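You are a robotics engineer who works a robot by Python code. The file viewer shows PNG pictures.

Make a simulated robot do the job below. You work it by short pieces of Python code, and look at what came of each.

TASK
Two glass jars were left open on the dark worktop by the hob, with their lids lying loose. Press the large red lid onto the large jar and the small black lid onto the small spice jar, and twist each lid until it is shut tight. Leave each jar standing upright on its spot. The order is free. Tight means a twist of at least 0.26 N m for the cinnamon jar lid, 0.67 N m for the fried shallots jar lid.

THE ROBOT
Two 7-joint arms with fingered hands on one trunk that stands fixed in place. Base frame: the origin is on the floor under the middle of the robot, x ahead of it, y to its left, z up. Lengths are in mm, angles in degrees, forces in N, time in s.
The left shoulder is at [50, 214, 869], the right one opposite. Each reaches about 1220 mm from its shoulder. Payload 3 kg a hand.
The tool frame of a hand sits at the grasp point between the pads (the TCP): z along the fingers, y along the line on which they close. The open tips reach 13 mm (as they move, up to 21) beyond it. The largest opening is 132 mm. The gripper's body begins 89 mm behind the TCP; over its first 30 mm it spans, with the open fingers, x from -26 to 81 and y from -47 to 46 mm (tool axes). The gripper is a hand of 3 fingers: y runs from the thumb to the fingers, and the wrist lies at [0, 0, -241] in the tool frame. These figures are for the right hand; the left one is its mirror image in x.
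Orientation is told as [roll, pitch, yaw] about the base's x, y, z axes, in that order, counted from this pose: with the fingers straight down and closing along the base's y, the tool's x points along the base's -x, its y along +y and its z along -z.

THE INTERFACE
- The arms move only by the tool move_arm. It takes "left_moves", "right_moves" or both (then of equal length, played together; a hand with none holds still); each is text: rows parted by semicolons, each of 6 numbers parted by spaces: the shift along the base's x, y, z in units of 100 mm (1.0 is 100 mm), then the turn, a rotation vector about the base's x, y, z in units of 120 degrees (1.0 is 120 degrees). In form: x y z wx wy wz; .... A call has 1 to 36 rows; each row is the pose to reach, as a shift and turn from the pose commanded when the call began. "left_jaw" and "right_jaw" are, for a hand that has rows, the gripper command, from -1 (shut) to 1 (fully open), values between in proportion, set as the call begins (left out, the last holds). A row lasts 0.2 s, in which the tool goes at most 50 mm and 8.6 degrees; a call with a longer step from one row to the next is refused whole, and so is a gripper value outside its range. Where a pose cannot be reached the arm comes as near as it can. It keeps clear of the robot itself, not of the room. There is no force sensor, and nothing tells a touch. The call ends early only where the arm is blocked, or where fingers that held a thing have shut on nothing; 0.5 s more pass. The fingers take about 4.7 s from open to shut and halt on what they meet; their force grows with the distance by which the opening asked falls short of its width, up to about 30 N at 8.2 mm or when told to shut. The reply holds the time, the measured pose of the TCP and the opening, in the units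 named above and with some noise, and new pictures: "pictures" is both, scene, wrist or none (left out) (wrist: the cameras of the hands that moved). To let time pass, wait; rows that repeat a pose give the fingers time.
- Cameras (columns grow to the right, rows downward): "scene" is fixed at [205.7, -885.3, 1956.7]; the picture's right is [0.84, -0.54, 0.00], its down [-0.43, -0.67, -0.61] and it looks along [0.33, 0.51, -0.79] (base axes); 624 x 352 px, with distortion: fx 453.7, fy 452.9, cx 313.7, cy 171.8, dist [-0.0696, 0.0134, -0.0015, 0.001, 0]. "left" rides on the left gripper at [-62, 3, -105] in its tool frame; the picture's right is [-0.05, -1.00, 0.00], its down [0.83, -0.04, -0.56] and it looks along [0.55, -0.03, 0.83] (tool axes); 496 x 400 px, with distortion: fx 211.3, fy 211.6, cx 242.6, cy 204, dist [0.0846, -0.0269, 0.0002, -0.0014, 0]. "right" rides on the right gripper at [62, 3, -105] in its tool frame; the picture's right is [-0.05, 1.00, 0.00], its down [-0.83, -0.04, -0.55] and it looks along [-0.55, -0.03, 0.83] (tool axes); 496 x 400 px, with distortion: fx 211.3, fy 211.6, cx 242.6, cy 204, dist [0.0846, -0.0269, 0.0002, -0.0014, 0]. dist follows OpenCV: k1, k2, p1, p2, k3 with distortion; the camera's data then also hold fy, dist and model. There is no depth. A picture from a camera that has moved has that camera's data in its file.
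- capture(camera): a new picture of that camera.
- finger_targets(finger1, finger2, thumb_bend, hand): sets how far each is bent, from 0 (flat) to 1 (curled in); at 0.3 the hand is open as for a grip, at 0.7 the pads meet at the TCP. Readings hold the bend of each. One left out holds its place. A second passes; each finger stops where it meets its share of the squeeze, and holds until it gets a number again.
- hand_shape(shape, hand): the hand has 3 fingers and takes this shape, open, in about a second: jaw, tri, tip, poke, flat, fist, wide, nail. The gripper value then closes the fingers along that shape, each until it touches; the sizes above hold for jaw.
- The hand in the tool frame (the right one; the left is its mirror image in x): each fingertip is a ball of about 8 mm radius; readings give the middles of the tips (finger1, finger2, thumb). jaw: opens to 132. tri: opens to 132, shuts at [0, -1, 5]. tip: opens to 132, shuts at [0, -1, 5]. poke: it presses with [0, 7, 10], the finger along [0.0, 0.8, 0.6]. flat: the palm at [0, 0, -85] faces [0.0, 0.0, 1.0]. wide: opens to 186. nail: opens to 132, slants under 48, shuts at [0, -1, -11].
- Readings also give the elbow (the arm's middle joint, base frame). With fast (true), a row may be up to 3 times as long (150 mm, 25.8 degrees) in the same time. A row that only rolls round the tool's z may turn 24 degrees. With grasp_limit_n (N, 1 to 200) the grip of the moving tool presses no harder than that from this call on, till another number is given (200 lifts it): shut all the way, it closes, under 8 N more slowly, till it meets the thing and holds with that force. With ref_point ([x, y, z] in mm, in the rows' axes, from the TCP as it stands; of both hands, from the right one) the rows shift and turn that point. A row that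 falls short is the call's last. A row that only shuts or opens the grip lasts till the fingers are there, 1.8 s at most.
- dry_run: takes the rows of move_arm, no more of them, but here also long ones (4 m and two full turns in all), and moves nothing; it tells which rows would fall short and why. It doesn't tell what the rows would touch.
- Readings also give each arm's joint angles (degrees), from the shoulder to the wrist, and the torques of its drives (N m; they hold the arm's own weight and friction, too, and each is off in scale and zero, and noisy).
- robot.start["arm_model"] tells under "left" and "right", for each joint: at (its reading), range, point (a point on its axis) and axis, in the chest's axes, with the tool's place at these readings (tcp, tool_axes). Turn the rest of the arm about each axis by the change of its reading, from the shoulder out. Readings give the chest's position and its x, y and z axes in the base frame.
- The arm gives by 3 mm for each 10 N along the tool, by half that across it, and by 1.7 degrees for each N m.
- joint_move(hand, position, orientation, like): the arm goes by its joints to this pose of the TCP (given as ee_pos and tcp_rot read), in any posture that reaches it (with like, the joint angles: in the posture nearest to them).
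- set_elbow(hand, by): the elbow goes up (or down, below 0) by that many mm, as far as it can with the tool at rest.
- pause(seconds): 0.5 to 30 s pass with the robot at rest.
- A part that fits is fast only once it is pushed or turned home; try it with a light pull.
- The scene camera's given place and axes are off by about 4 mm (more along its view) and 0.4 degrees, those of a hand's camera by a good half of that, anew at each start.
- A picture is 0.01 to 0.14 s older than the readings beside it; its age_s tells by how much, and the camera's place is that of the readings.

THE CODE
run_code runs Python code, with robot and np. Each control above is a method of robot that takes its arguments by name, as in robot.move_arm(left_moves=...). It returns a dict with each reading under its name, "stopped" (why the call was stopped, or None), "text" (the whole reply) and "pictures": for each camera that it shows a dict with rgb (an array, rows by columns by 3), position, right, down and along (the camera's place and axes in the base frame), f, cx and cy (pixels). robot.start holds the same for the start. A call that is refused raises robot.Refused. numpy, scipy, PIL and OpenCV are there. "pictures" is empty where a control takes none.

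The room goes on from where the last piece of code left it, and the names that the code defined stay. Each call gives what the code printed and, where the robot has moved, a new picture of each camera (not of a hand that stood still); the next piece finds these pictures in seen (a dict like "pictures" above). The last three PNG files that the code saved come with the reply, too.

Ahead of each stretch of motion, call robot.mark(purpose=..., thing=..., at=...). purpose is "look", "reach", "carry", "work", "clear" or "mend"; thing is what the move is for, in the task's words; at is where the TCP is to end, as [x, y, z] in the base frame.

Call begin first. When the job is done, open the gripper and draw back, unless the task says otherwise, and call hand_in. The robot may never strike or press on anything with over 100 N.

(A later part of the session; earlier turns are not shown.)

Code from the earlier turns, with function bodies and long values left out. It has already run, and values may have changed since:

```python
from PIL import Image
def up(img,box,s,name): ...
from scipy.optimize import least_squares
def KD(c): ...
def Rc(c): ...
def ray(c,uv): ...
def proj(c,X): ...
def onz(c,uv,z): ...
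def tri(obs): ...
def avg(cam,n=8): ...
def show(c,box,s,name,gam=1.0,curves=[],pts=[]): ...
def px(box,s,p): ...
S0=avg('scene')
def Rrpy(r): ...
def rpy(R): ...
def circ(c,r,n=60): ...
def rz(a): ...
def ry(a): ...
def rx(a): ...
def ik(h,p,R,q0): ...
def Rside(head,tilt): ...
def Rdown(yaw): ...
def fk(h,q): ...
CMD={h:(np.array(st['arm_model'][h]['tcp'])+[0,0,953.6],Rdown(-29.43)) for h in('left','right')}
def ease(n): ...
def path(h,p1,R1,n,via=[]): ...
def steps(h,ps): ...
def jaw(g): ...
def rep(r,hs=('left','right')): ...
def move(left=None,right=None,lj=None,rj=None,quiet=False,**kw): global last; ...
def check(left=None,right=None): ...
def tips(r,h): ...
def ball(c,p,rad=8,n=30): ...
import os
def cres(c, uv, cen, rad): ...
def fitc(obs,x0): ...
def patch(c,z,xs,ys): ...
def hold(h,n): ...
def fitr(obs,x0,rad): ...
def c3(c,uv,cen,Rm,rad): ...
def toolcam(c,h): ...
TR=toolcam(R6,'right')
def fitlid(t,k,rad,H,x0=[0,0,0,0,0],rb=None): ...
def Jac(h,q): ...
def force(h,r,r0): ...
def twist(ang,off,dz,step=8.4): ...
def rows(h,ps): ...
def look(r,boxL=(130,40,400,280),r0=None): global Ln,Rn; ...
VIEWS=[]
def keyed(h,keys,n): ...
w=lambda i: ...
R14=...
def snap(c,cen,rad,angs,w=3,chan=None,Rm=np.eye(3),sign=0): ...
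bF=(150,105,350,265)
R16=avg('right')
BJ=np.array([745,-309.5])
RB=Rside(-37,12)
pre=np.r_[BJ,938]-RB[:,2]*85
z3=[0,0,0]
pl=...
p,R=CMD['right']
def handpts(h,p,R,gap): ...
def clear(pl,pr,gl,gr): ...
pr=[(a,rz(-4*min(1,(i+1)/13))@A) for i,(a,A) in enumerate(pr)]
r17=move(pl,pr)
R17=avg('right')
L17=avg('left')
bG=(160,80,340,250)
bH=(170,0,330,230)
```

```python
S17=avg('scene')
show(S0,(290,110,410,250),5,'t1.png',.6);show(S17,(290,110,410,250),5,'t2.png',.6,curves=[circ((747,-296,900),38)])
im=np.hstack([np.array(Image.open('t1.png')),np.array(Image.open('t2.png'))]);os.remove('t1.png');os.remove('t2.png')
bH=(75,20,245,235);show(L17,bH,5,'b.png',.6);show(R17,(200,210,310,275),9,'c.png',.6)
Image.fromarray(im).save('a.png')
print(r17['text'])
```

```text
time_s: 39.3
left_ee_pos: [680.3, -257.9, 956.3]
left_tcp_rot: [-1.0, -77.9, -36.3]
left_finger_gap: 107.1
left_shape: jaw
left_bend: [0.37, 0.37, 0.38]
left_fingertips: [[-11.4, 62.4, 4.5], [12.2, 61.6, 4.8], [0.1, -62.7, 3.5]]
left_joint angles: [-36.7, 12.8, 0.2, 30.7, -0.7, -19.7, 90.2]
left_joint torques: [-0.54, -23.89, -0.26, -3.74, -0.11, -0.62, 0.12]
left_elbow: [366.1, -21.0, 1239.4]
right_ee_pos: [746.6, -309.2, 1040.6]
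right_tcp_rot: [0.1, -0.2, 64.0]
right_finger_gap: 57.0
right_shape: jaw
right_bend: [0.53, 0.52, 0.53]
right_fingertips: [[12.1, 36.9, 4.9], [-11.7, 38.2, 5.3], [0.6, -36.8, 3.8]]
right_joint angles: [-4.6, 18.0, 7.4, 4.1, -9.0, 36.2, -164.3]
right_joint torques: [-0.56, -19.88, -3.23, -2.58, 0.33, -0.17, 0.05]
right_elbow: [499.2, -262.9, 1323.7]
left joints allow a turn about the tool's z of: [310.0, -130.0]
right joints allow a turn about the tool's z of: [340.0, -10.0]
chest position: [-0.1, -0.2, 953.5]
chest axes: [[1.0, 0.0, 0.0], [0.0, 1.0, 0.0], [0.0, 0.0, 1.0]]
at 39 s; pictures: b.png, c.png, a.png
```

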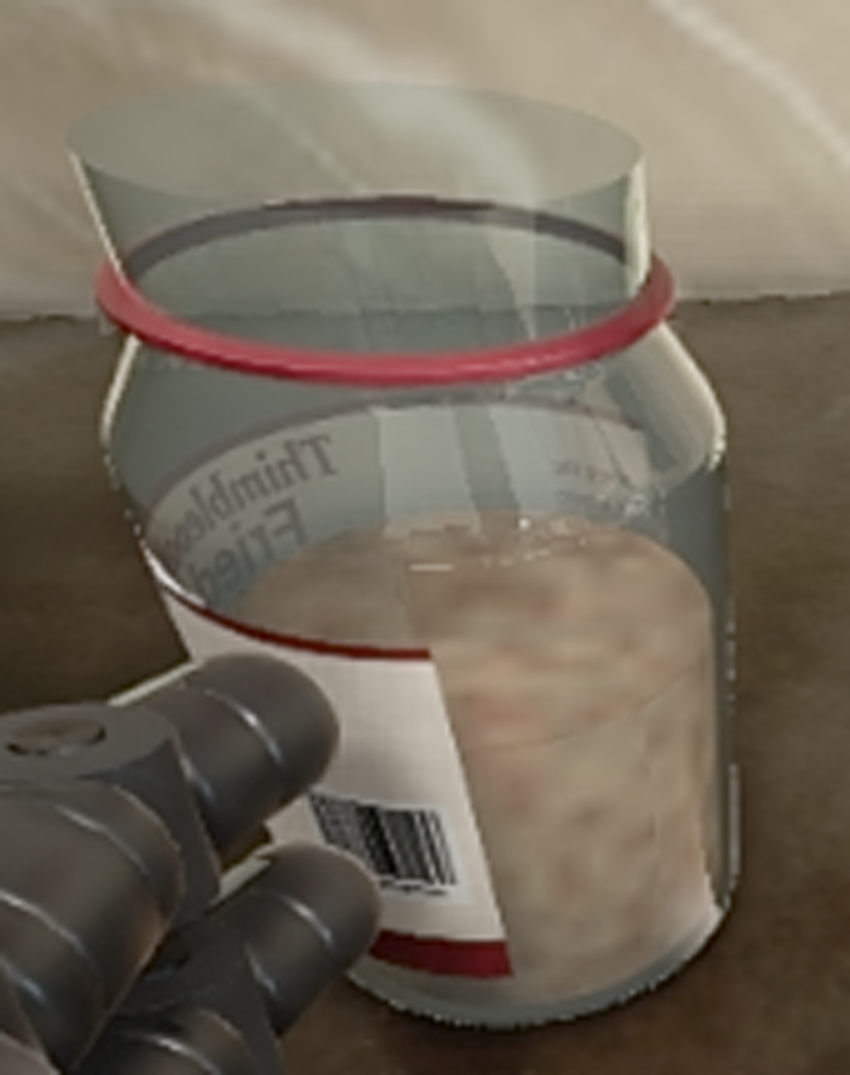

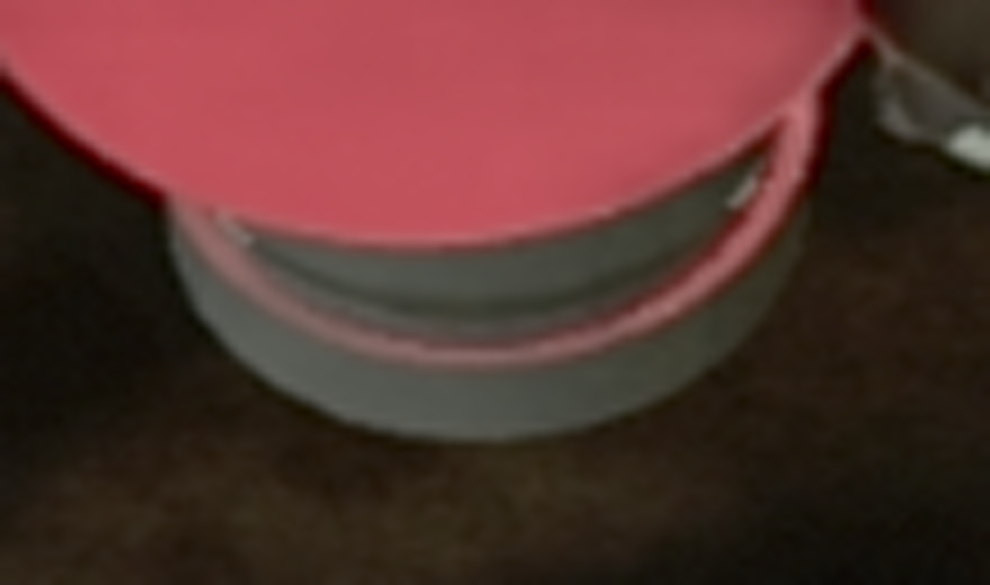

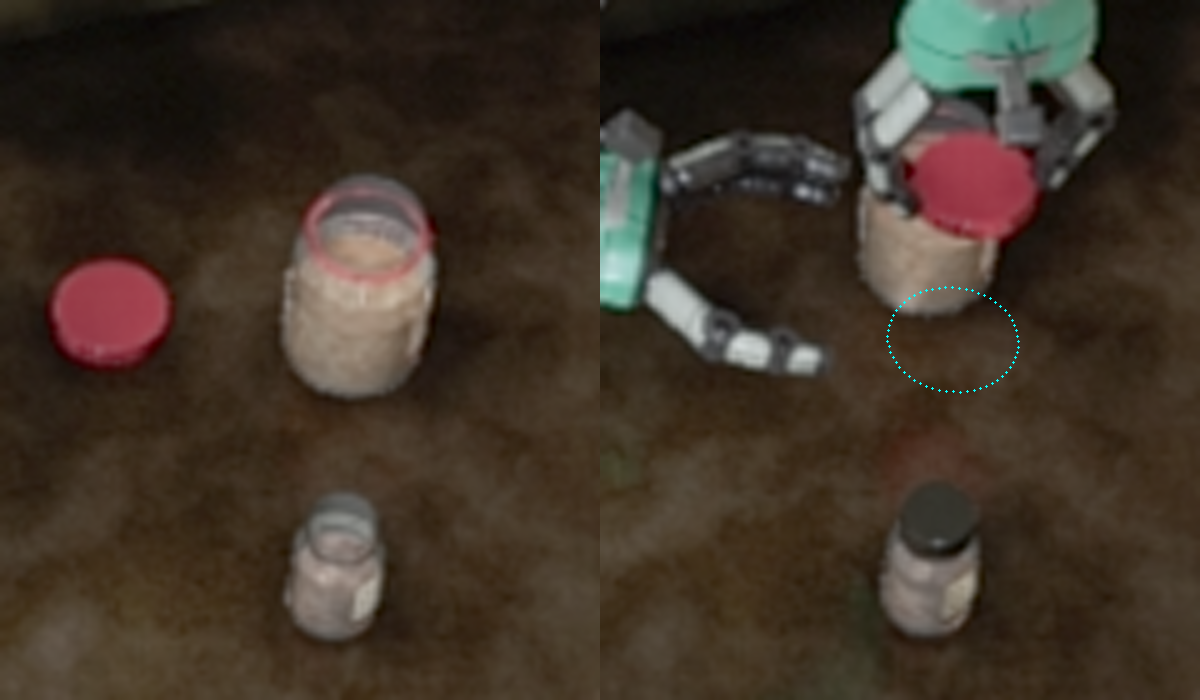

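```python
botL17=px(bH,5,[(355,985),(420,1018),(510,1029),(600,1011),(680,968),(728,915)])
topL17=px(bH,5,[(67,142),(100,112),(190,88),(320,79),(470,88),(580,115),(642,155),(600,186),(500,203),(170,196),(100,173)])
rgL17=px(bH,5,[(110,322),(180,358),(280,380),(390,387),(510,378),(600,356),(665,322)])
topR17=px((200,210,310,275),9,[(167,225),(200,310),(280,385),(390,430),(490,442),(600,425),(700,375),(775,305),(808,230)])
print('top',fitc([(L17,topL17),(R17,topR17)],[770,-250,1007,30]))
s=least_squares(lambda x:cres(L17,botL17,[x[0],x[1],891],x[2]),[770,-250,40]);print('bot',s.x)
for rad in (32.5,33,33.5):print('ring',fitr([(L17,rgL17)],[770,-250,993],rad))
bS=(290,110,410,250)
a=onz(S0,px(bS,5,(357,396)),891);b=onz(S17,px(bS,5,(932-600,316)),891);print('scene shift',b-a,np.linalg.norm(b-a))
# label edge azimuth before and after
def az(c,uv,cen,rad=40):
    d=ray(c,uv);o=c['position'];t=np.linspace(40,400,3601);X=o+t[:,None]*d;i=np.argmax(np.linalg.norm(X[:,:2]-cen,axis=1)<rad);return np.degrees(np.arctan2(*(X[i,:2]-cen)[::-1])),X[i,2]
print(az(R14,px((0,10,300,215),4,(385,398)),BJ),az(R14,px((0,10,300,215),4,(76,498)),BJ))
print(az(L17,px(bH,5,(512,975)),s.x[:2]),az(L17,px(bH,5,(430,650)),s.x[:2]))
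```

```text
top (array([ 765.39, -251.44, 1007.31,   30.6 ]), np.float64(0.5201887981511961))
bot [ 766.33 -251.86   40.05]
ring (array([ 760.23, -249.97,  994.36]), np.float64(0.14075325732829747))
ring (array([ 762.53, -250.71,  993.68]), np.float64(0.14075325731069904))
ring (array([ 764.84, -251.45,  993.  ]), np.float64(0.14075325733113966))
scene shift [22.11 54.76  0.  ] 59.0524636922944
(np.float64(150.92113307706887), np.float64(909.7879544964408)) (np.float64(150.65051207116315), np.float64(968.3471308442884))
(np.float64(152.03753696233596), np.float64(904.5153195703408)) (np.float64(152.59194841074896), np.float64(964.8105485295808))
at 39 s; pictures: none, as the robot has not moved
```

```python
BJ0=np.array([745.5,-308.8]);BJ=np.array([765.5,-251.6])
p,R=CMD['left'];print('cam in cmd tool',R.T@(L17['position']-p), 'right',CMD['right'][1].T@(R17['position']-CMD['right'][0]))
dL=L17['position']-(p+R@[-62,3.2,-105]);print(dL)
RB=Rside(-25,12)
goal=np.r_[BJ-dL[:2],938]-RB[:,2]*4.5
f=RB[:,2]
pl=keyed('left',[(1,p+[1.5,3.5,0],[0,0,.7]),(3,p+[10,22,-1],[0,0,5.5]),(5,goal-f*70-RB[:,1]*7,[0,0,10.5]),(7,goal-f*45,[0,0,12]),(9,goal-f*15,[0,0,12]),(10,goal-f*4,[0,0,12]),(11,goal,[0,0,12])],11)
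check(pl,None);clear(pl,hold('right',11),107,57)
```

```text
cam in cmd tool [ -62.77    5.01 -104.5 ] right [  61.82    3.56 -104.8 ]
[1.6  1.06 0.65]
L steps (np.float64(15.217937796509164), np.float64(2.8237833594976465))
every row is in reach
left fingertips at the last pose, as now bent (base frame): [[793.0, -198.0, 950.0], [788.0, -195.0, 926.0], [737.0, -309.0, 938.0]]
arm-arm, all, panel [(210, 118, 130), (210, 121, 130), (207, 124, 132), (201, 127, 137), (195, 128, 142), (195, 124, 142), (198, 121, 137), (199, 118, 133), (199, 116, 131), (198, 116, 129), (198, 116, 128)]
[-39.76  15.76   2.56  26.51  14.47 -17.58  79.98] [-4.6, 18.0, 7.4, 4.1, -9.0, 36.2, -164.3]
[ 680. -256.  956.] [ 745. -310. 1040.] hands 81 L small 96 L big 10 R big 21
[ 684. -247.  955.] [ 745. -310. 1040.] hands 78 L small 105 L big 16 R big 21
[ 689. -237.  955.] [ 745. -310. 1040.] hands 76 L small 114 L big 24 R big 21
[ 691. -231.  954.] [ 745. -310. 1040.] hands 74 L small 119 L big 31 R big 21
[ 695. -228.  953.] [ 745. -310. 1040.] hands 73 L small 121 L big 34 R big 21
[ 705. -229.  951.] [ 745. -310. 1040.] hands 71 L small 121 L big 30 R big 21
[ 720. -232.  948.] [ 745. -310. 1040.] hands 69 L small 121 L big 24 R big 21
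[ 734. -238.  945.] [ 745. -310. 1040.] hands 67 L small 120 L big 17 R big 21
[ 747. -245.  942.] [ 745. -310. 1040.] hands 59 L small 119 L big 12 R big 21
[ 756. -249.  940.] [ 745. -310. 1040.] hands 51 L small 118 L big 10 R big 21
[ 760. -251.  939.] [ 745. -310. 1040.] hands 48 L small 118 L big 10 R big 21
at 39 s; pictures: scene
```

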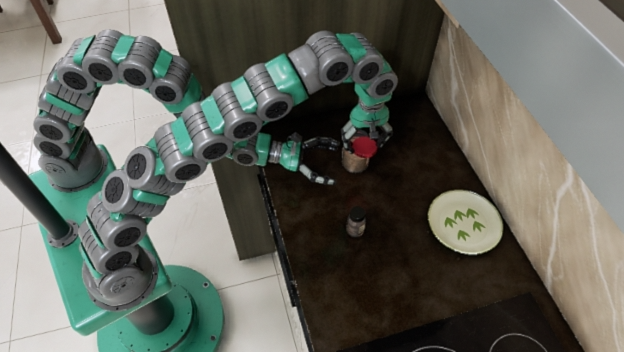

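```python
robot.mark(purpose='reach',thing='large jar',at=goal.round(1).tolist())
r18=move(left=pl);L18=avg('left');show(L18,(100,0,400,310),3,'b.png',.6,curves=[circ((*BJ,891),40),circ((*BJ,1007.3),30.6),circ((*BJ,993),33.5)])
p,R=CMD['left'];print(L18['position']-(p+R@[-62,3.2,-105]))
```

```text
t 41.9 stopped None
left [759.0, -251.4, 937.4] [-1.0, -77.9, -24.3] err [-0.91 -0.6  -1.54] [-0.15  0.18 -0.28] gap 107.1
   tips [[-11.4, 62.4, 4.5], [12.2, 61.6, 4.8], [0.1, -62.7, 3.5]] q [-38.1, 15.7, 0.3, 26.6, 15.5, -17.4, 82.8] tau [0.29, -25.61, -0.21, -4.48, -0.29, -0.55, 0.16]
right [746.5, -309.2, 1040.6] [0.1, -0.2, 64.0] err [1.5 0.3 0.6] [0.22 0.   0.  ] gap 57.0
   tips [[12.1, 36.9, 4.9], [-11.7, 38.2, 5.3], [0.6, -36.8, 3.8]] q [-4.6, 18.0, 7.4, 4.1, -9.0, 36.2, -164.3] tau [-0.37, -18.25, -3.3, -2.31, 0.34, -0.16, 0.07]
[0.04 1.14 1.59]
at 42 s; pictures: scene, left, b.png
```

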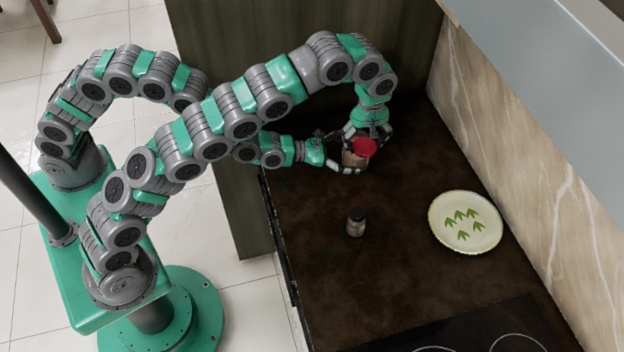

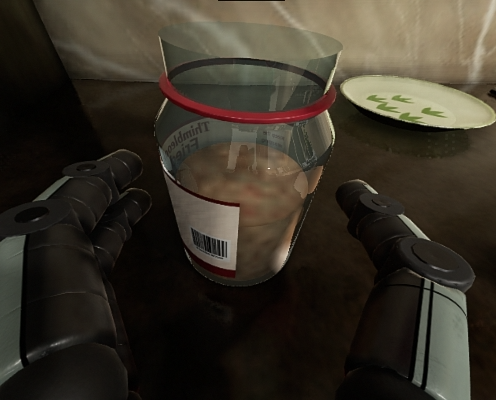

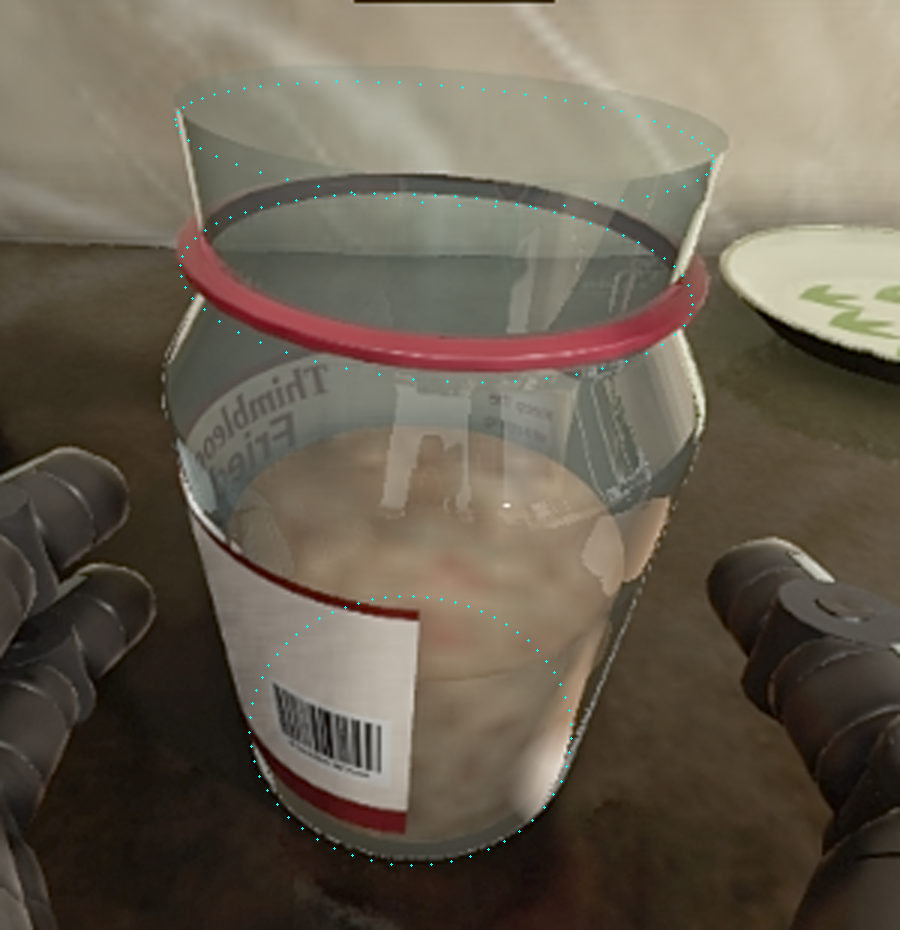

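```python
bI=(100,0,400,310)
botL18=px(bI,3,[(278,790),(320,832),(370,855),(415,860),(480,847),(530,818),(560,775)])
rgL18=px(bI,3,[(183,272),(220,310),(290,343),(380,363),(470,371),(570,367),(650,345),(700,308)])
topL18=px(bI,3,[(175,103),(210,80),(290,67),(400,66),(520,74),(630,93),(700,117),(729,143),(700,163),(640,177),(330,166),(240,143),(195,123)])
p,R=CMD['left'];pc=L18['position']-R@[-62,3.2,-105]
for n,o,x0 in(('bot',[(L17,botL17),(L18,botL18)],[*BJ,891,40]),('ring',[(L17,rgL17),(L18,rgL18)],[*BJ,993,33.5]),('top',[(L17,topL17),(L18,topL18)],[*BJ,1007,30])):
    x,e=fitc(o,x0);print(n,x,e,R.T@(np.r_[x[:2],938]-pc))
for n,uv,z,rad in(('bot',botL18,891,40),('ring',rgL18,993,33.5),('top',topL18,1008,30.6)):
    s=least_squares(lambda x:c3(L18,uv,x,np.eye(3),rad),[*BJ,z]);print(n,s.x,np.std(s.fun),R.T@(np.r_[s.x[:2],938]-pc))
```

```text
bot [ 766.11 -252.4   889.91   39.3 ] 0.44665093238431125 [1.07 0.12 7.12]
ring [ 773.44 -256.06  991.33   36.97] 0.9272141391542439 [-0.63 -0.1  15.13]
top [ 756.15 -247.93 1010.18   27.69] 1.9669960458988134 [ 3.34 -0.04 -3.56]
bot [ 768.2  -253.87  885.56] 0.22724170837597685 [ 0.54 -0.33  9.58]
ring [ 764.39 -251.73  994.53] 0.19697044315593354 [ 1.45 -0.01  5.32]
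top [ 764.45 -251.81 1009.14] 0.49615075647051066 [ 1.43 -0.05  5.41]
at 42 s; pictures: none, as the robot has not moved
```

```python
p,R=CMD['left'];f=R[:,2]*[1,1,0]
r19=move(left=[(p+f*2,R)]*8,lj=-1);L19=avg('left');show(L19,bI,3,'b.png',.6)
```

```text
t 44.0 stopped None
left [760.0, -251.8, 939.3] [-1.0, -77.9, -24.3] err [-1.68 -0.18  0.36] [-0.15  0.18 -0.28] gap 74.4
   tips [[-12.4, 45.4, 5.1], [12.0, 46.9, 4.4], [-0.2, -45.2, 3.6]] q [-38.1, 15.8, 0.3, 26.4, 15.5, -17.3, 82.8] tau [0.41, -25.95, 0.12, -4.07, -0.08, -0.69, 0.12]
right [746.5, -309.4, 1040.6] [0.1, -0.2, 64.0] err [1.5 0.1 0.6] [0.22 0.   0.  ] gap 57.0
   tips [[12.1, 36.9, 4.9], [-11.7, 38.2, 5.3], [0.6, -36.8, 3.8]] q [-4.6, 18.0, 7.4, 4.1, -9.0, 36.2, -164.4] tau [-0.4, -19.18, -3.19, -2.69, 0.26, -0.15, 0.09]
at 44 s; pictures: scene, left, b.png
```

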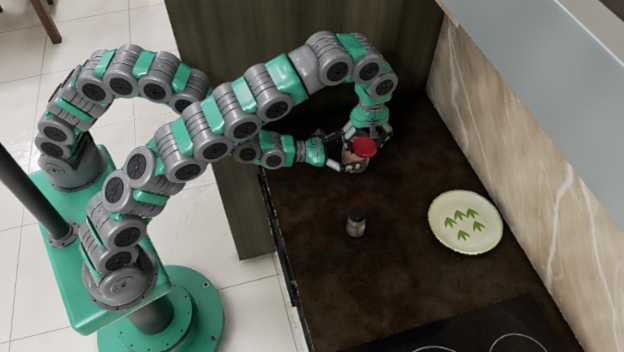

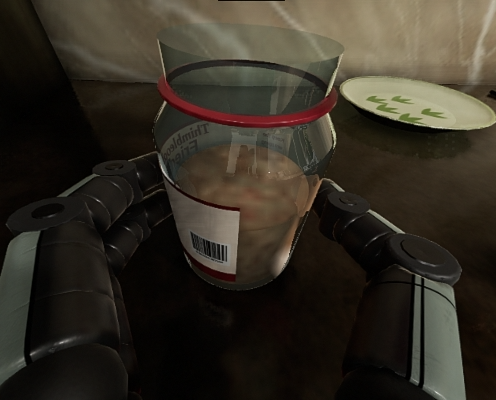

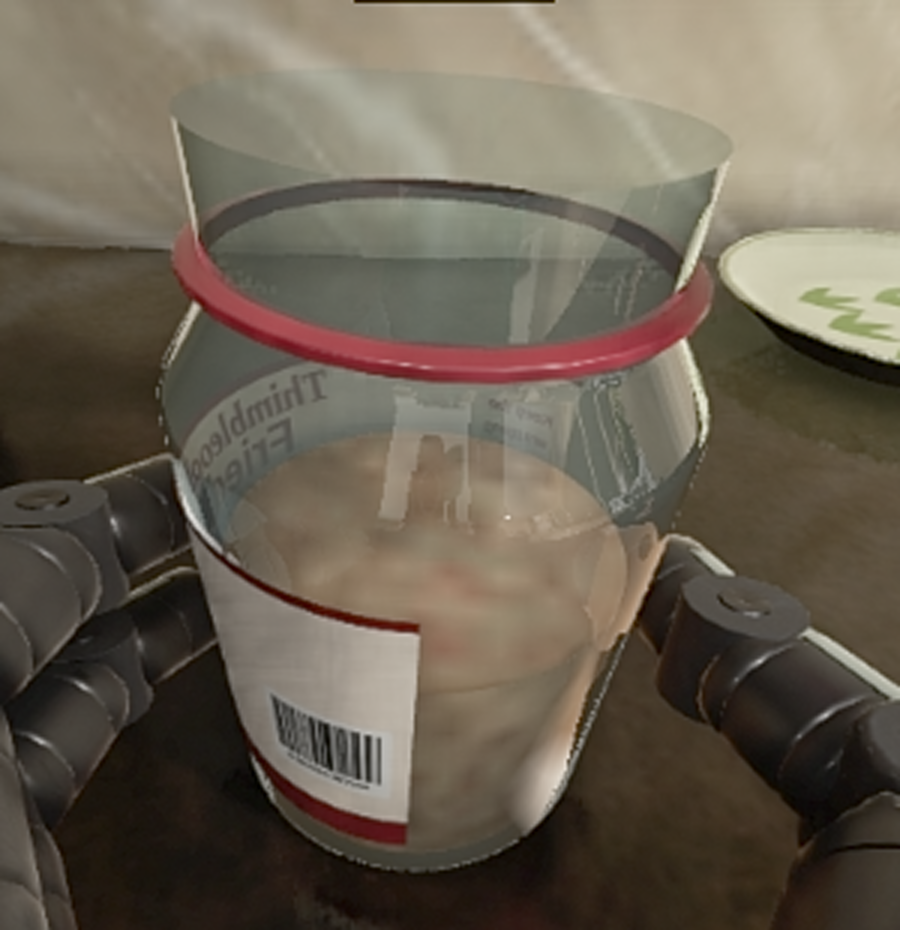

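```python
t17=px(bG,6,[(530,355),(420,369),(320,415),(240,495),(192,590),(215,780),(290,868),(400,928),(520,946),(650,922),(760,860),(870,655),(820,503),(740,415),(640,370)])
k17=px(bG,6,[(520,299),(420,316),(340,351),(620,313),(700,348),(760,397),(280,405)])
for H in(13,14,15):print(H,fitlid(t17,k17,33,H))
u=(BJ0-BJ)/np.linalg.norm(BJ0-BJ);sh=np.r_[u*29,0];BJ2=BJ+sh[:2]
p,R=CMD['right'];x,b,_=fitlid(t17,k17,33,14)
dR=R17['position']-(p+R@[62,3.2,-105]);print(dR)
g=np.r_[BJ2,1034]-R@[b[0],b[1],0]-dR*[1,1,0];print(g,BJ2)
pl=path('left',CMD['left'][0]+sh,None,6);pr=path('right',g,None,6)
robot.mark(purpose='mend',thing='large jar',at=pl[-1][0].round(1).tolist())
r20=move(pl,pr);C20=dict(CMD)
R20=avg('right');L20=avg('left');show(R20,bG,6,'a.png',.6);bJ=(120,0,380,150);show(L20,bJ,5,'b.png',.6)
```

```text
13 (array([-2.47,  2.44,  0.49,  0.6 ,  1.15]), array([-2.21,  2.3 , 13.49]), np.float64(0.45))
14 (array([-2.66,  2.44,  0.79,  0.62,  0.77]), array([-2.47,  2.29, 14.79]), np.float64(0.35))
15 (array([-2.83,  2.44,  1.09,  0.63,  0.36]), array([-2.74,  2.28, 16.09]), np.float64(0.27))
[-0.24  0.32 -0.2 ]
[ 757.15 -282.52 1034.  ] [ 755.93 -278.97]
t 45.7 stopped None
left [752.3, -279.8, 939.1] [-0.8, -78.0, -24.4] err [ 0.19 -0.8   0.16] [-0.15  0.07 -0.18] gap 68.6
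   tips [[-12.5, 44.3, 5.1], [11.7, 43.7, 5.3], [-0.1, -41.8, 3.9]] q [-40.7, 16.2, 0.0, 25.8, 19.6, -16.9, 80.8] tau [-1.08, -26.16, -1.27, -5.35, -0.67, -0.53, 0.14]
right [756.7, -282.5, 1033.8] [0.1, -0.2, 63.9] err [-0.45  0.02 -0.2 ] [ 0.22  0.   -0.1 ] gap 57.0
   tips [[12.1, 36.9, 4.9], [-11.7, 38.2, 5.3], [0.6, -36.8, 3.8]] q [-2.3, 18.5, 4.7, 3.8, -5.4, 36.3, -161.3] tau [-0.62, -19.69, -2.36, -2.67, 0.36, -0.16, 0.07]
at 46 s; pictures: scene, right, left, a.png, b.png
```

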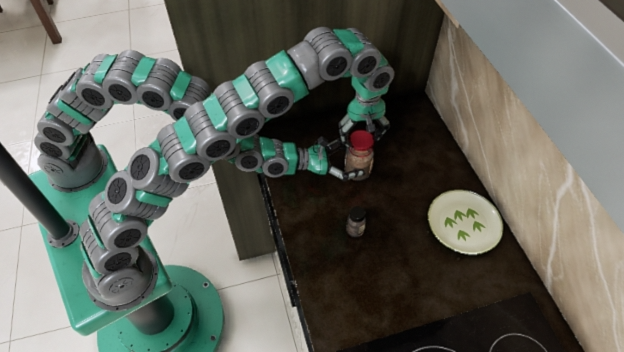

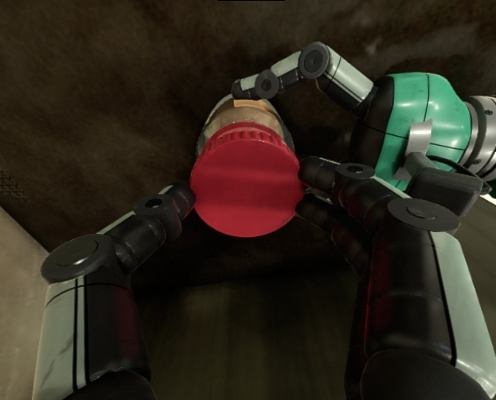

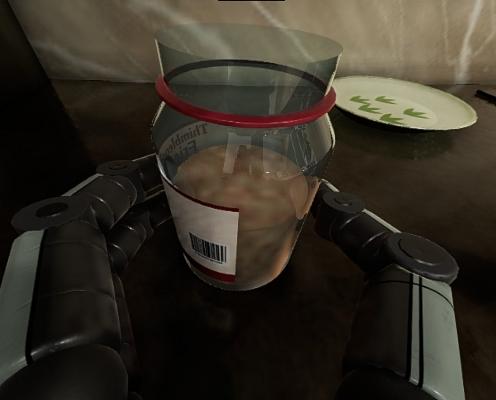

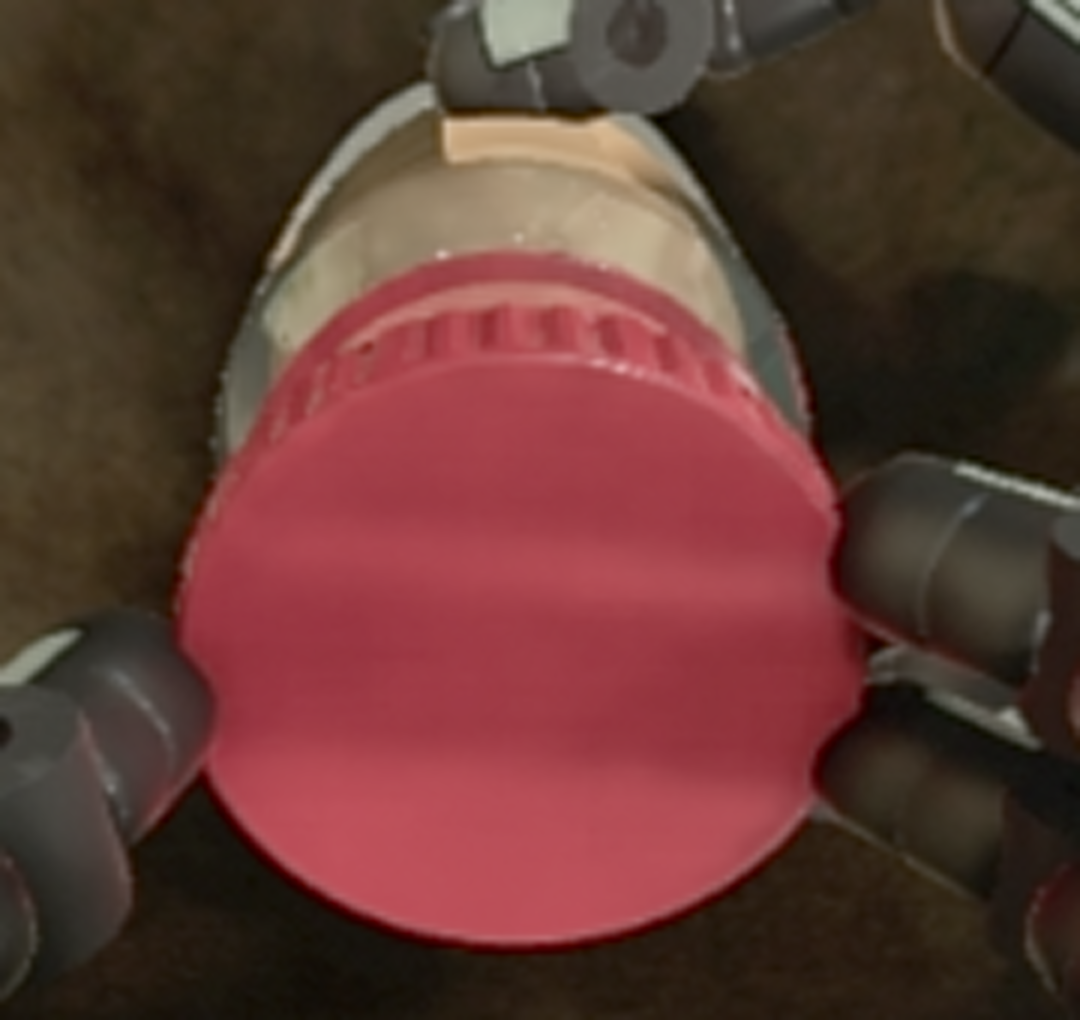

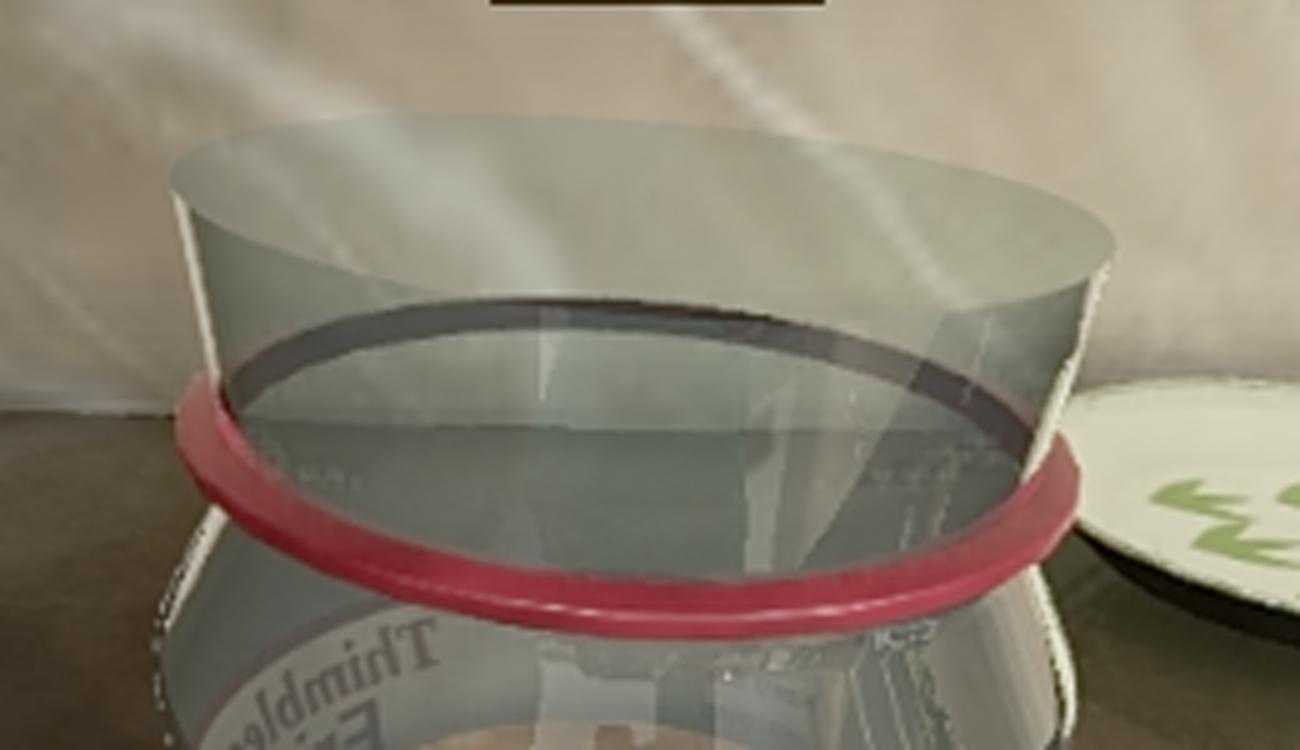

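```python
g20=px(bG,6,[(265,400),(300,350),(350,300),(430,261),(520,248),(600,262),(670,298),(730,355)])
for rad in(33,33.5,34):
    s=least_squares(lambda x:c3(TR,g20,x,np.eye(3),rad),[0,0,40]);print(rad,s.x,np.std(s.fun))
for z in (39,40,41): print(z,least_squares(lambda x:c3(TR,g20,np.r_[x[:2],z],np.eye(3),x[2]),[0,0,33]).x)
rgL20=px(bJ,5,[(182,462),(230,515),(330,573),(470,615),(650,639),(820,634),(960,606),(1060,545)])
topL20=px(bJ,5,[(170,180),(210,143),(320,120),(480,114),(680,122),(880,152),(1030,192),(1116,243),(1080,281),(980,308),(400,285),(280,255),(200,218)])
p,R=CMD['right'];pc=R20['position']-R@[62,3.2,-105];print(pc-p)
for n,uv,z,rad in(('ring',rgL20,993,33.5),('top',topL20,1008,30.6)):
    s=least_squares(lambda x:c3(L20,uv,x,np.eye(3),rad),[*BJ2,z]);print(n,s.x,np.std(s.fun),R.T@(s.x-pc))
```

```text
33 [-3.83  1.36 42.29] 0.1591447018946089
33.5 [-4.82  1.34 44.52] 0.15914470189942087
34 [-5.82  1.31 46.76] 0.15914470192108318
39 [-2.35  1.4  32.26]
40 [-2.8   1.39 32.49]
41 [-3.25  1.38 32.71]
[-0.49 -1.16 -0.7 ]
ring [ 753.77 -278.33  993.22] 0.3155011259254884 [-3.54  4.94 40.08]
top [ 754.6  -278.42 1007.29] 0.36521186536659567 [-3.82  4.15 26.01]
at 46 s; pictures: none, as the robot has not moved
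```

```python
p,R=CMD['right']
robot.mark(purpose='carry',thing='large red lid',at=[758,-283,1014])
r21=move(right=path('right',p+R@[-.2,-.9,8.5],None,3))
R21=avg('right');L21=avg('left');show(R21,bG,6,'a.png',.6);show(L21,bJ,5,'b.png',.6)
```

```text
t 46.6 stopped None
left [752.3, -279.8, 939.1] [-0.9, -77.9, -24.4] err [ 0.19 -0.8   0.16] [-0.13  0.17 -0.28] gap 68.6
   tips [[-12.5, 44.3, 5.1], [11.7, 43.7, 5.3], [-0.1, -41.8, 3.9]] q [-40.7, 16.2, 0.0, 25.8, 19.6, -16.9, 80.8] tau [-0.38, -26.58, -0.21, -4.88, -0.32, -0.87, 0.13]
right [758.2, -282.2, 1025.1] [0.0, -0.2, 64.0] err [ 0.15  0.54 -0.4 ] [ 0.18 -0.09 -0.  ] gap 57.0
   tips [[12.1, 36.9, 4.9], [-11.7, 38.2, 5.3], [0.6, -36.8, 3.8]] q [-2.2, 18.5, 4.8, 4.2, -5.4, 35.7, -161.2] tau [-0.22, -20.26, -2.36, -3.03, 0.27, -0.09, 0.11]
at 47 s; pictures: scene, right, a.png, b.png
```

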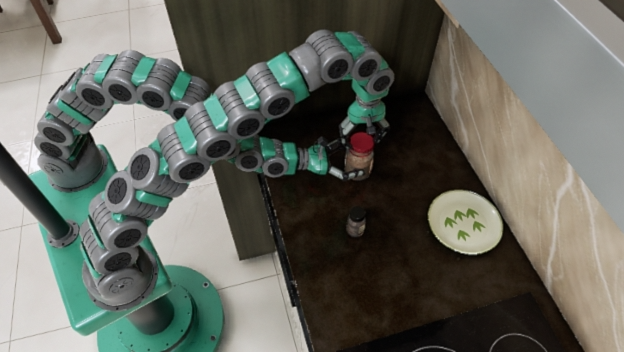

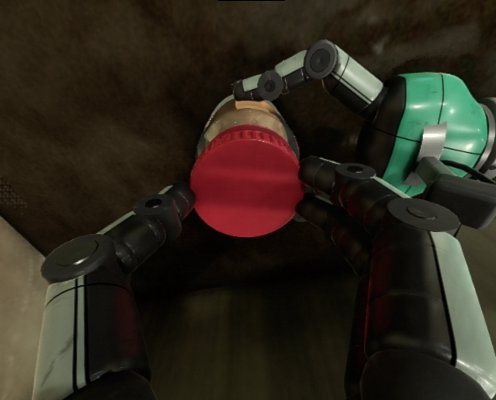

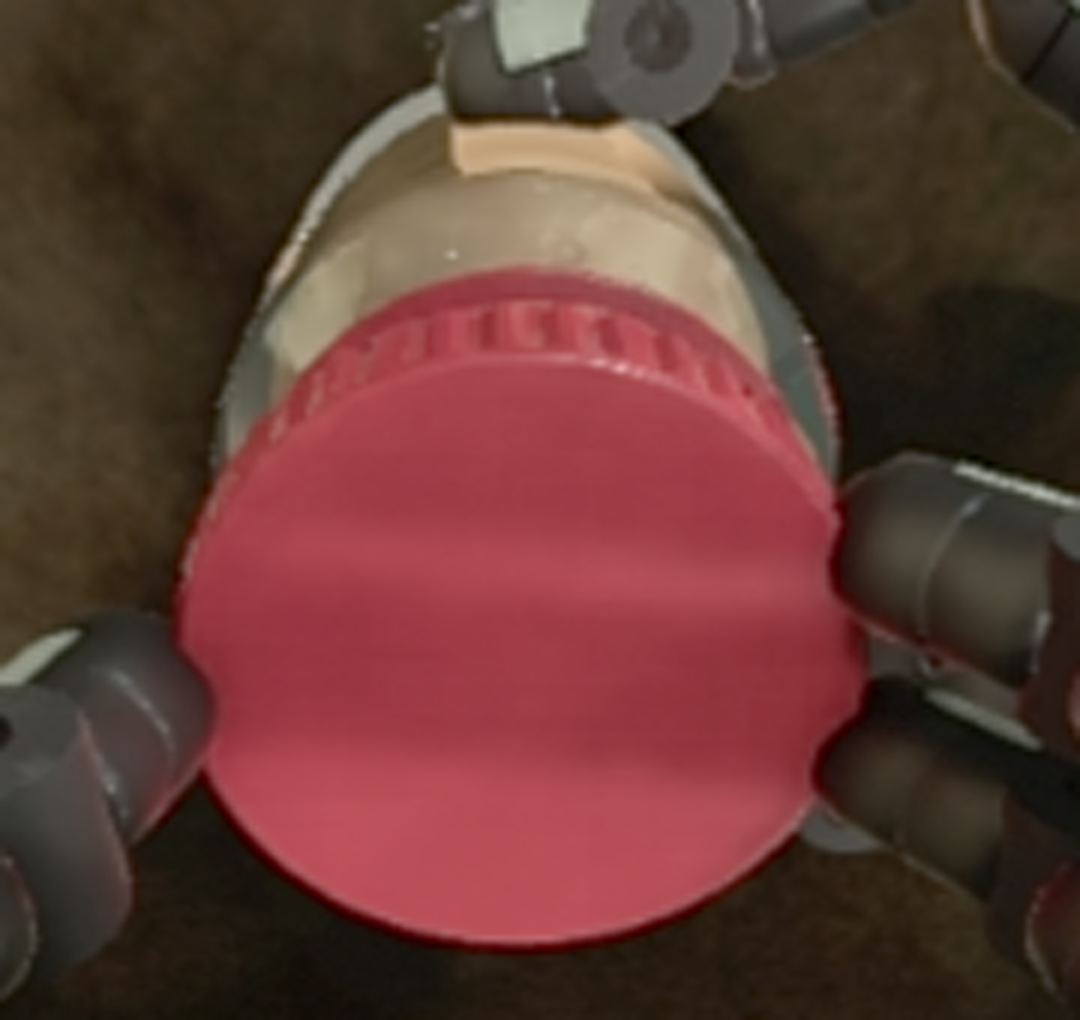

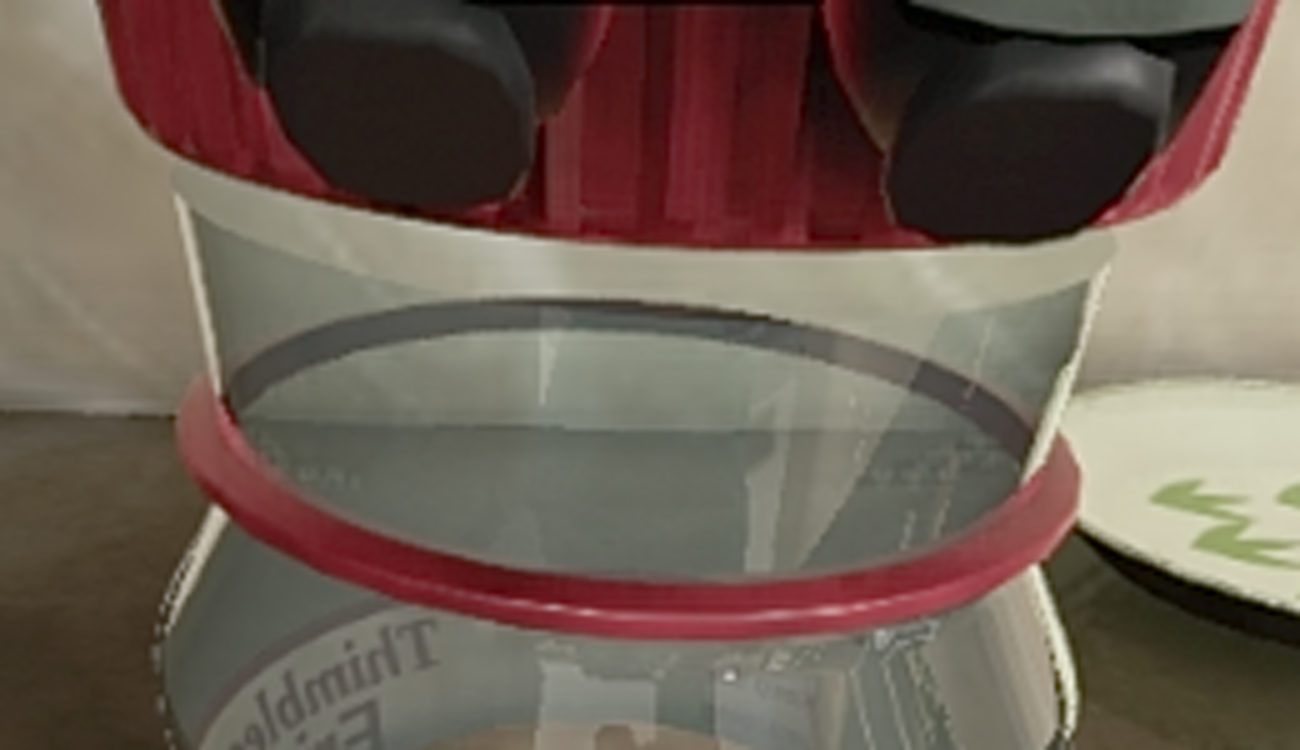

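```python
def azs(c,uv):
    d=ray(c,uv);return np.degrees(np.arctan2(d[:,1],d[:,0]))
D=np.linalg.norm(L21['position'][:2]-BJ2);print(D)
for n,l,r_ in(('lid',[(100,10),(120,90)],[(1272,15),(1228,150)]),('neck',[(175,205),(203,360)],[(1110,275),(1062,420)]),('ring',[(176,430)],[(1081,485)])):
    a=azs(L21,px(bJ,5,l));b=azs(L21,px(bJ,5,r_));print(n,a,b,'mid',(a.mean()+b.mean())/2,'r',D*np.sin(np.radians(a.mean()-b.mean())/2))
g21=px(bG,6,[(290,385),(340,335),(430,283),(530,265),(620,280),(700,322),(760,380)])
for rad in(33,33.5,34):
    s=least_squares(lambda x:c3(TR,g21,x,np.eye(3),rad),[0,0,30]);print(rad,s.x,np.std(s.fun))
```

```text
93.79485958430759
lid [-6.02 -6.1 ] [-48.49 -48.67] mid -27.3171802691952 r 34.01042625701103
neck [-7.2  -7.02] [-46.03 -46.04] mid -26.57269568525153 r 31.250831805605365
ring [-5.23] [-47.77] mid -26.501295565585693 r 34.026151655934854
33 [-3.54  2.96 33.01] 0.16582586720834744
33.5 [-4.53  2.96 35.1 ] 0.16582586724421783
34 [-5.53  2.95 37.19] 0.16582586718428888
at 47 s; pictures: none, as the robot has not moved
```

```python
p,R=CMD['right'];a=p+R@[-1.25,.45,0]
r22=move(right=[(a+[0,0,-.3],R),(a+[0,0,-2],R),(a+[0,0,-5],R),(a+[0,0,-8],R),(a+[0,0,-9.5],R)])
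def look(r,r0):
    global Rn,Ln
    print('F',force('right',r,r0),force('left',r,r0))
    Rn=avg('right',5);Ln=avg('left',5);show(Rn,bG,5,'a.png',.6);show(Ln,bI,3,'b.png',.6)
    VIEWS.append((r,Rn,Ln,dict(CMD)))
look(r22,r21)
```

```text
t 47.9 stopped None
left [752.3, -279.8, 939.1] [-0.9, -77.9, -24.4] err [ 0.19 -0.8   0.16] [-0.13  0.17 -0.28] gap 68.6
   tips [[-12.5, 44.3, 5.1], [11.7, 43.7, 5.3], [-0.1, -41.8, 3.9]] q [-40.7, 16.2, 0.0, 25.8, 19.6, -16.9, 80.8] tau [-0.21, -26.09, -0.28, -4.27, -0.24, -0.67, 0.12]
right [757.5, -281.1, 1015.9] [0.1, -0.2, 64.0] err [-0.69  0.32 -0.1 ] [0.22 0.   0.  ] gap 57.0
   tips [[12.1, 36.9, 4.9], [-11.7, 38.2, 5.3], [0.6, -36.8, 3.8]] q [-2.2, 18.3, 4.8, 5.0, -5.4, 34.9, -161.0] tau [-0.23, -19.32, -1.94, -2.68, 0.23, -0.53, 0.05]
F (array([ 1.67, -0.33, -1.71]), np.float64(-0.06)) (array([-0.68,  0.6 , -0.48]), np.float64(-0.01))
at 48 s; pictures: scene, right, a.png, b.png
```

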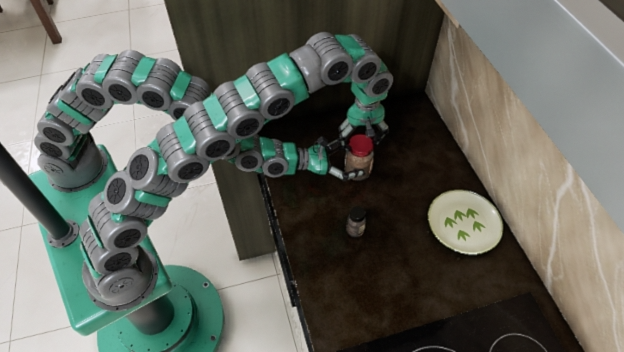

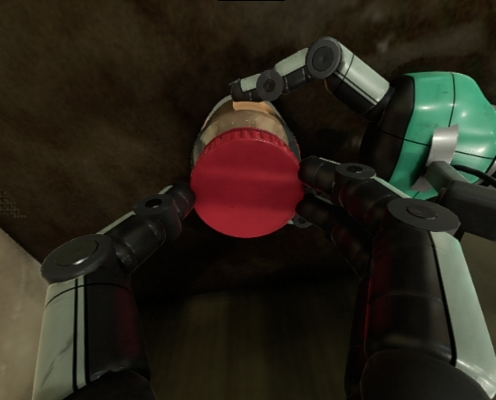

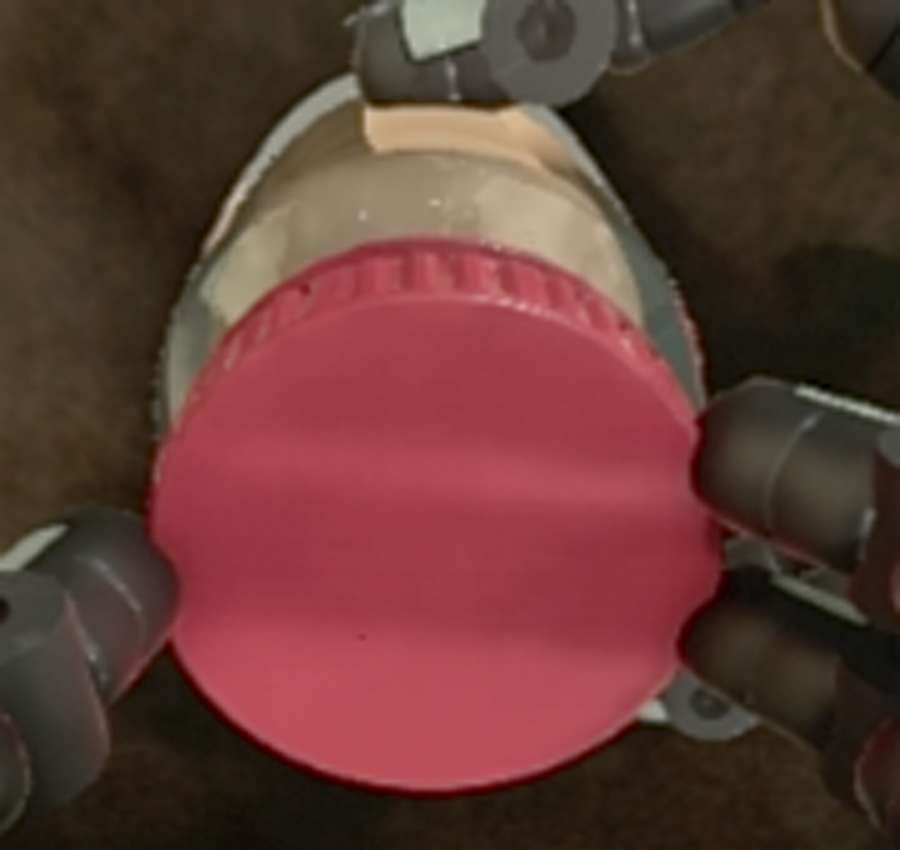

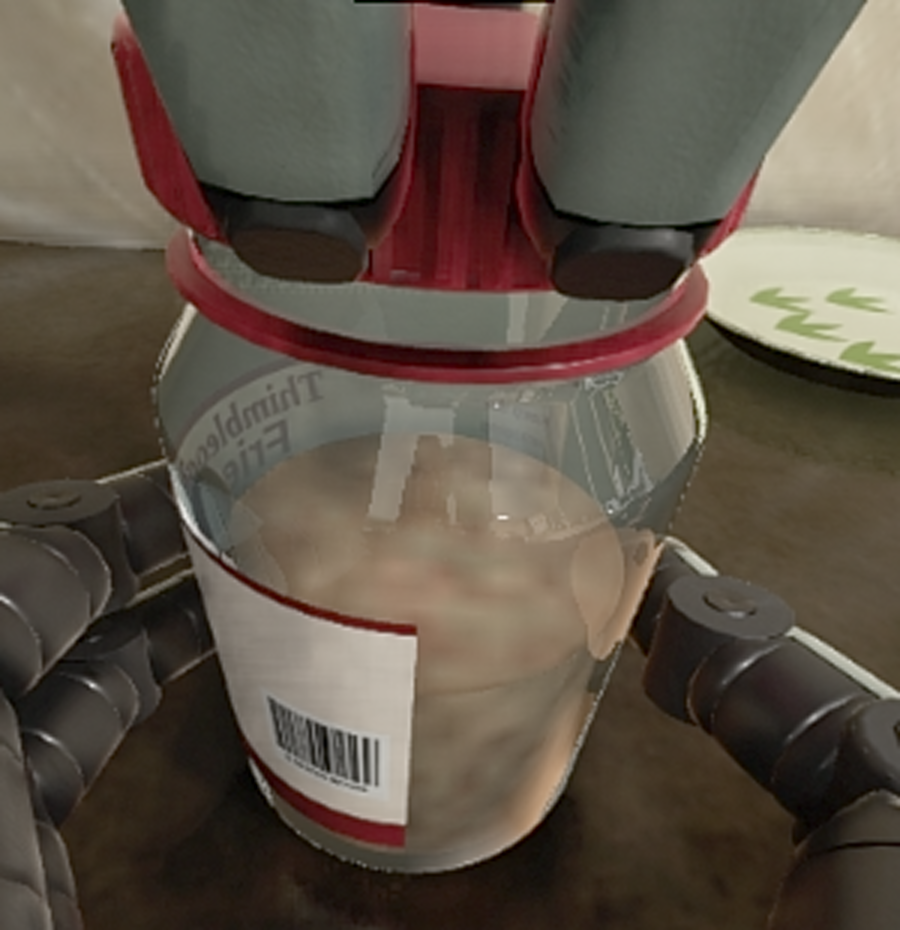

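```python
p,R=CMD['right'];off=np.array([-1.2,1.7,0])
robot.mark(purpose='work',thing='large red lid',at=[757,-280,1010])
r23=move(right=path('right',p+[0,0,-3],None,2));F=force('right',r23,r21);print(F)
d=robot.dry_run(right_moves=rows('right',twist(325,off,-3,10)));print(d['text'])
if -25<F[0][2]<-6 and 'every row is in reach' in d['text']:
    r24=move(right=twist(100,off,-.9));look(r24,r21)
else: look(r23,r21)
```

```text
t 48.7 stopped None
left [752.5, -279.9, 939.1] [-0.9, -77.9, -24.4] err [ 0.39 -0.9   0.16] [-0.13  0.17 -0.28] gap 68.6
   tips [[-12.5, 44.3, 5.1], [11.7, 43.7, 5.3], [-0.1, -41.8, 3.9]] q [-40.7, 16.2, 0.0, 25.8, 19.6, -16.9, 80.8] tau [-0.56, -26.23, -0.46, -4.22, -0.28, -0.5, 0.17]
right [757.6, -281.8, 1014.6] [0.1, -0.2, 64.0] err [-0.59 -0.38  1.6 ] [0.22 0.   0.  ] gap 57.0
   tips [[12.1, 36.9, 4.9], [-11.7, 38.2, 5.3], [0.6, -37.4, 3.9]] q [-2.2, 18.3, 4.8, 5.0, -5.4, 34.9, -161.0] tau [-0.23, -10.07, -1.65, -0.25, 0.0, -0.21, 0.12]
(array([  3.37,  -0.85, -13.88]), np.float64(0.01))
every row is in reach
right fingertips at the last pose, as now bent (base frame): [[724.0, -298.0, 1005.0], [720.0, -275.0, 1005.0], [796.0, -275.0, 1007.0]]
t 51.5 stopped None
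left [752.8, -280.1, 939.1] [-0.8, -78.0, -24.4] err [ 0.69 -1.1   0.16] [-0.15  0.07 -0.18] gap 68.7
   tips [[-12.5, 44.3, 5.1], [11.7, 43.7, 5.3], [-0.1, -41.8, 3.9]] q [-40.8, 16.2, 0.0, 25.7, 20.1, -16.9, 80.5] tau [0.24, -25.83, 0.38, -2.85, -0.09, -0.5, 0.14]
right [755.7, -279.9, 1015.5] [0.3, -0.3, -35.6] err [0.48 0.36 3.4 ] [ 0.07 -0.42  0.4 ] gap 57.0
   tips [[12.1, 36.9, 4.9], [-11.7, 38.2, 5.3], [0.6, -37.4, 3.9]] q [-12.5, 18.3, 10.9, 4.3, -12.7, 35.0, -63.5] tau [-0.08, -10.37, -2.88, -0.18, 0.03, -0.19, 0.01]
F (array([  3.34,  -0.53, -12.51]), np.float64(-0.1)) (array([-2.58,  2.47, -0.7 ]), np.float64(0.01))
at 51 s; pictures: scene, right, a.png, b.png
```

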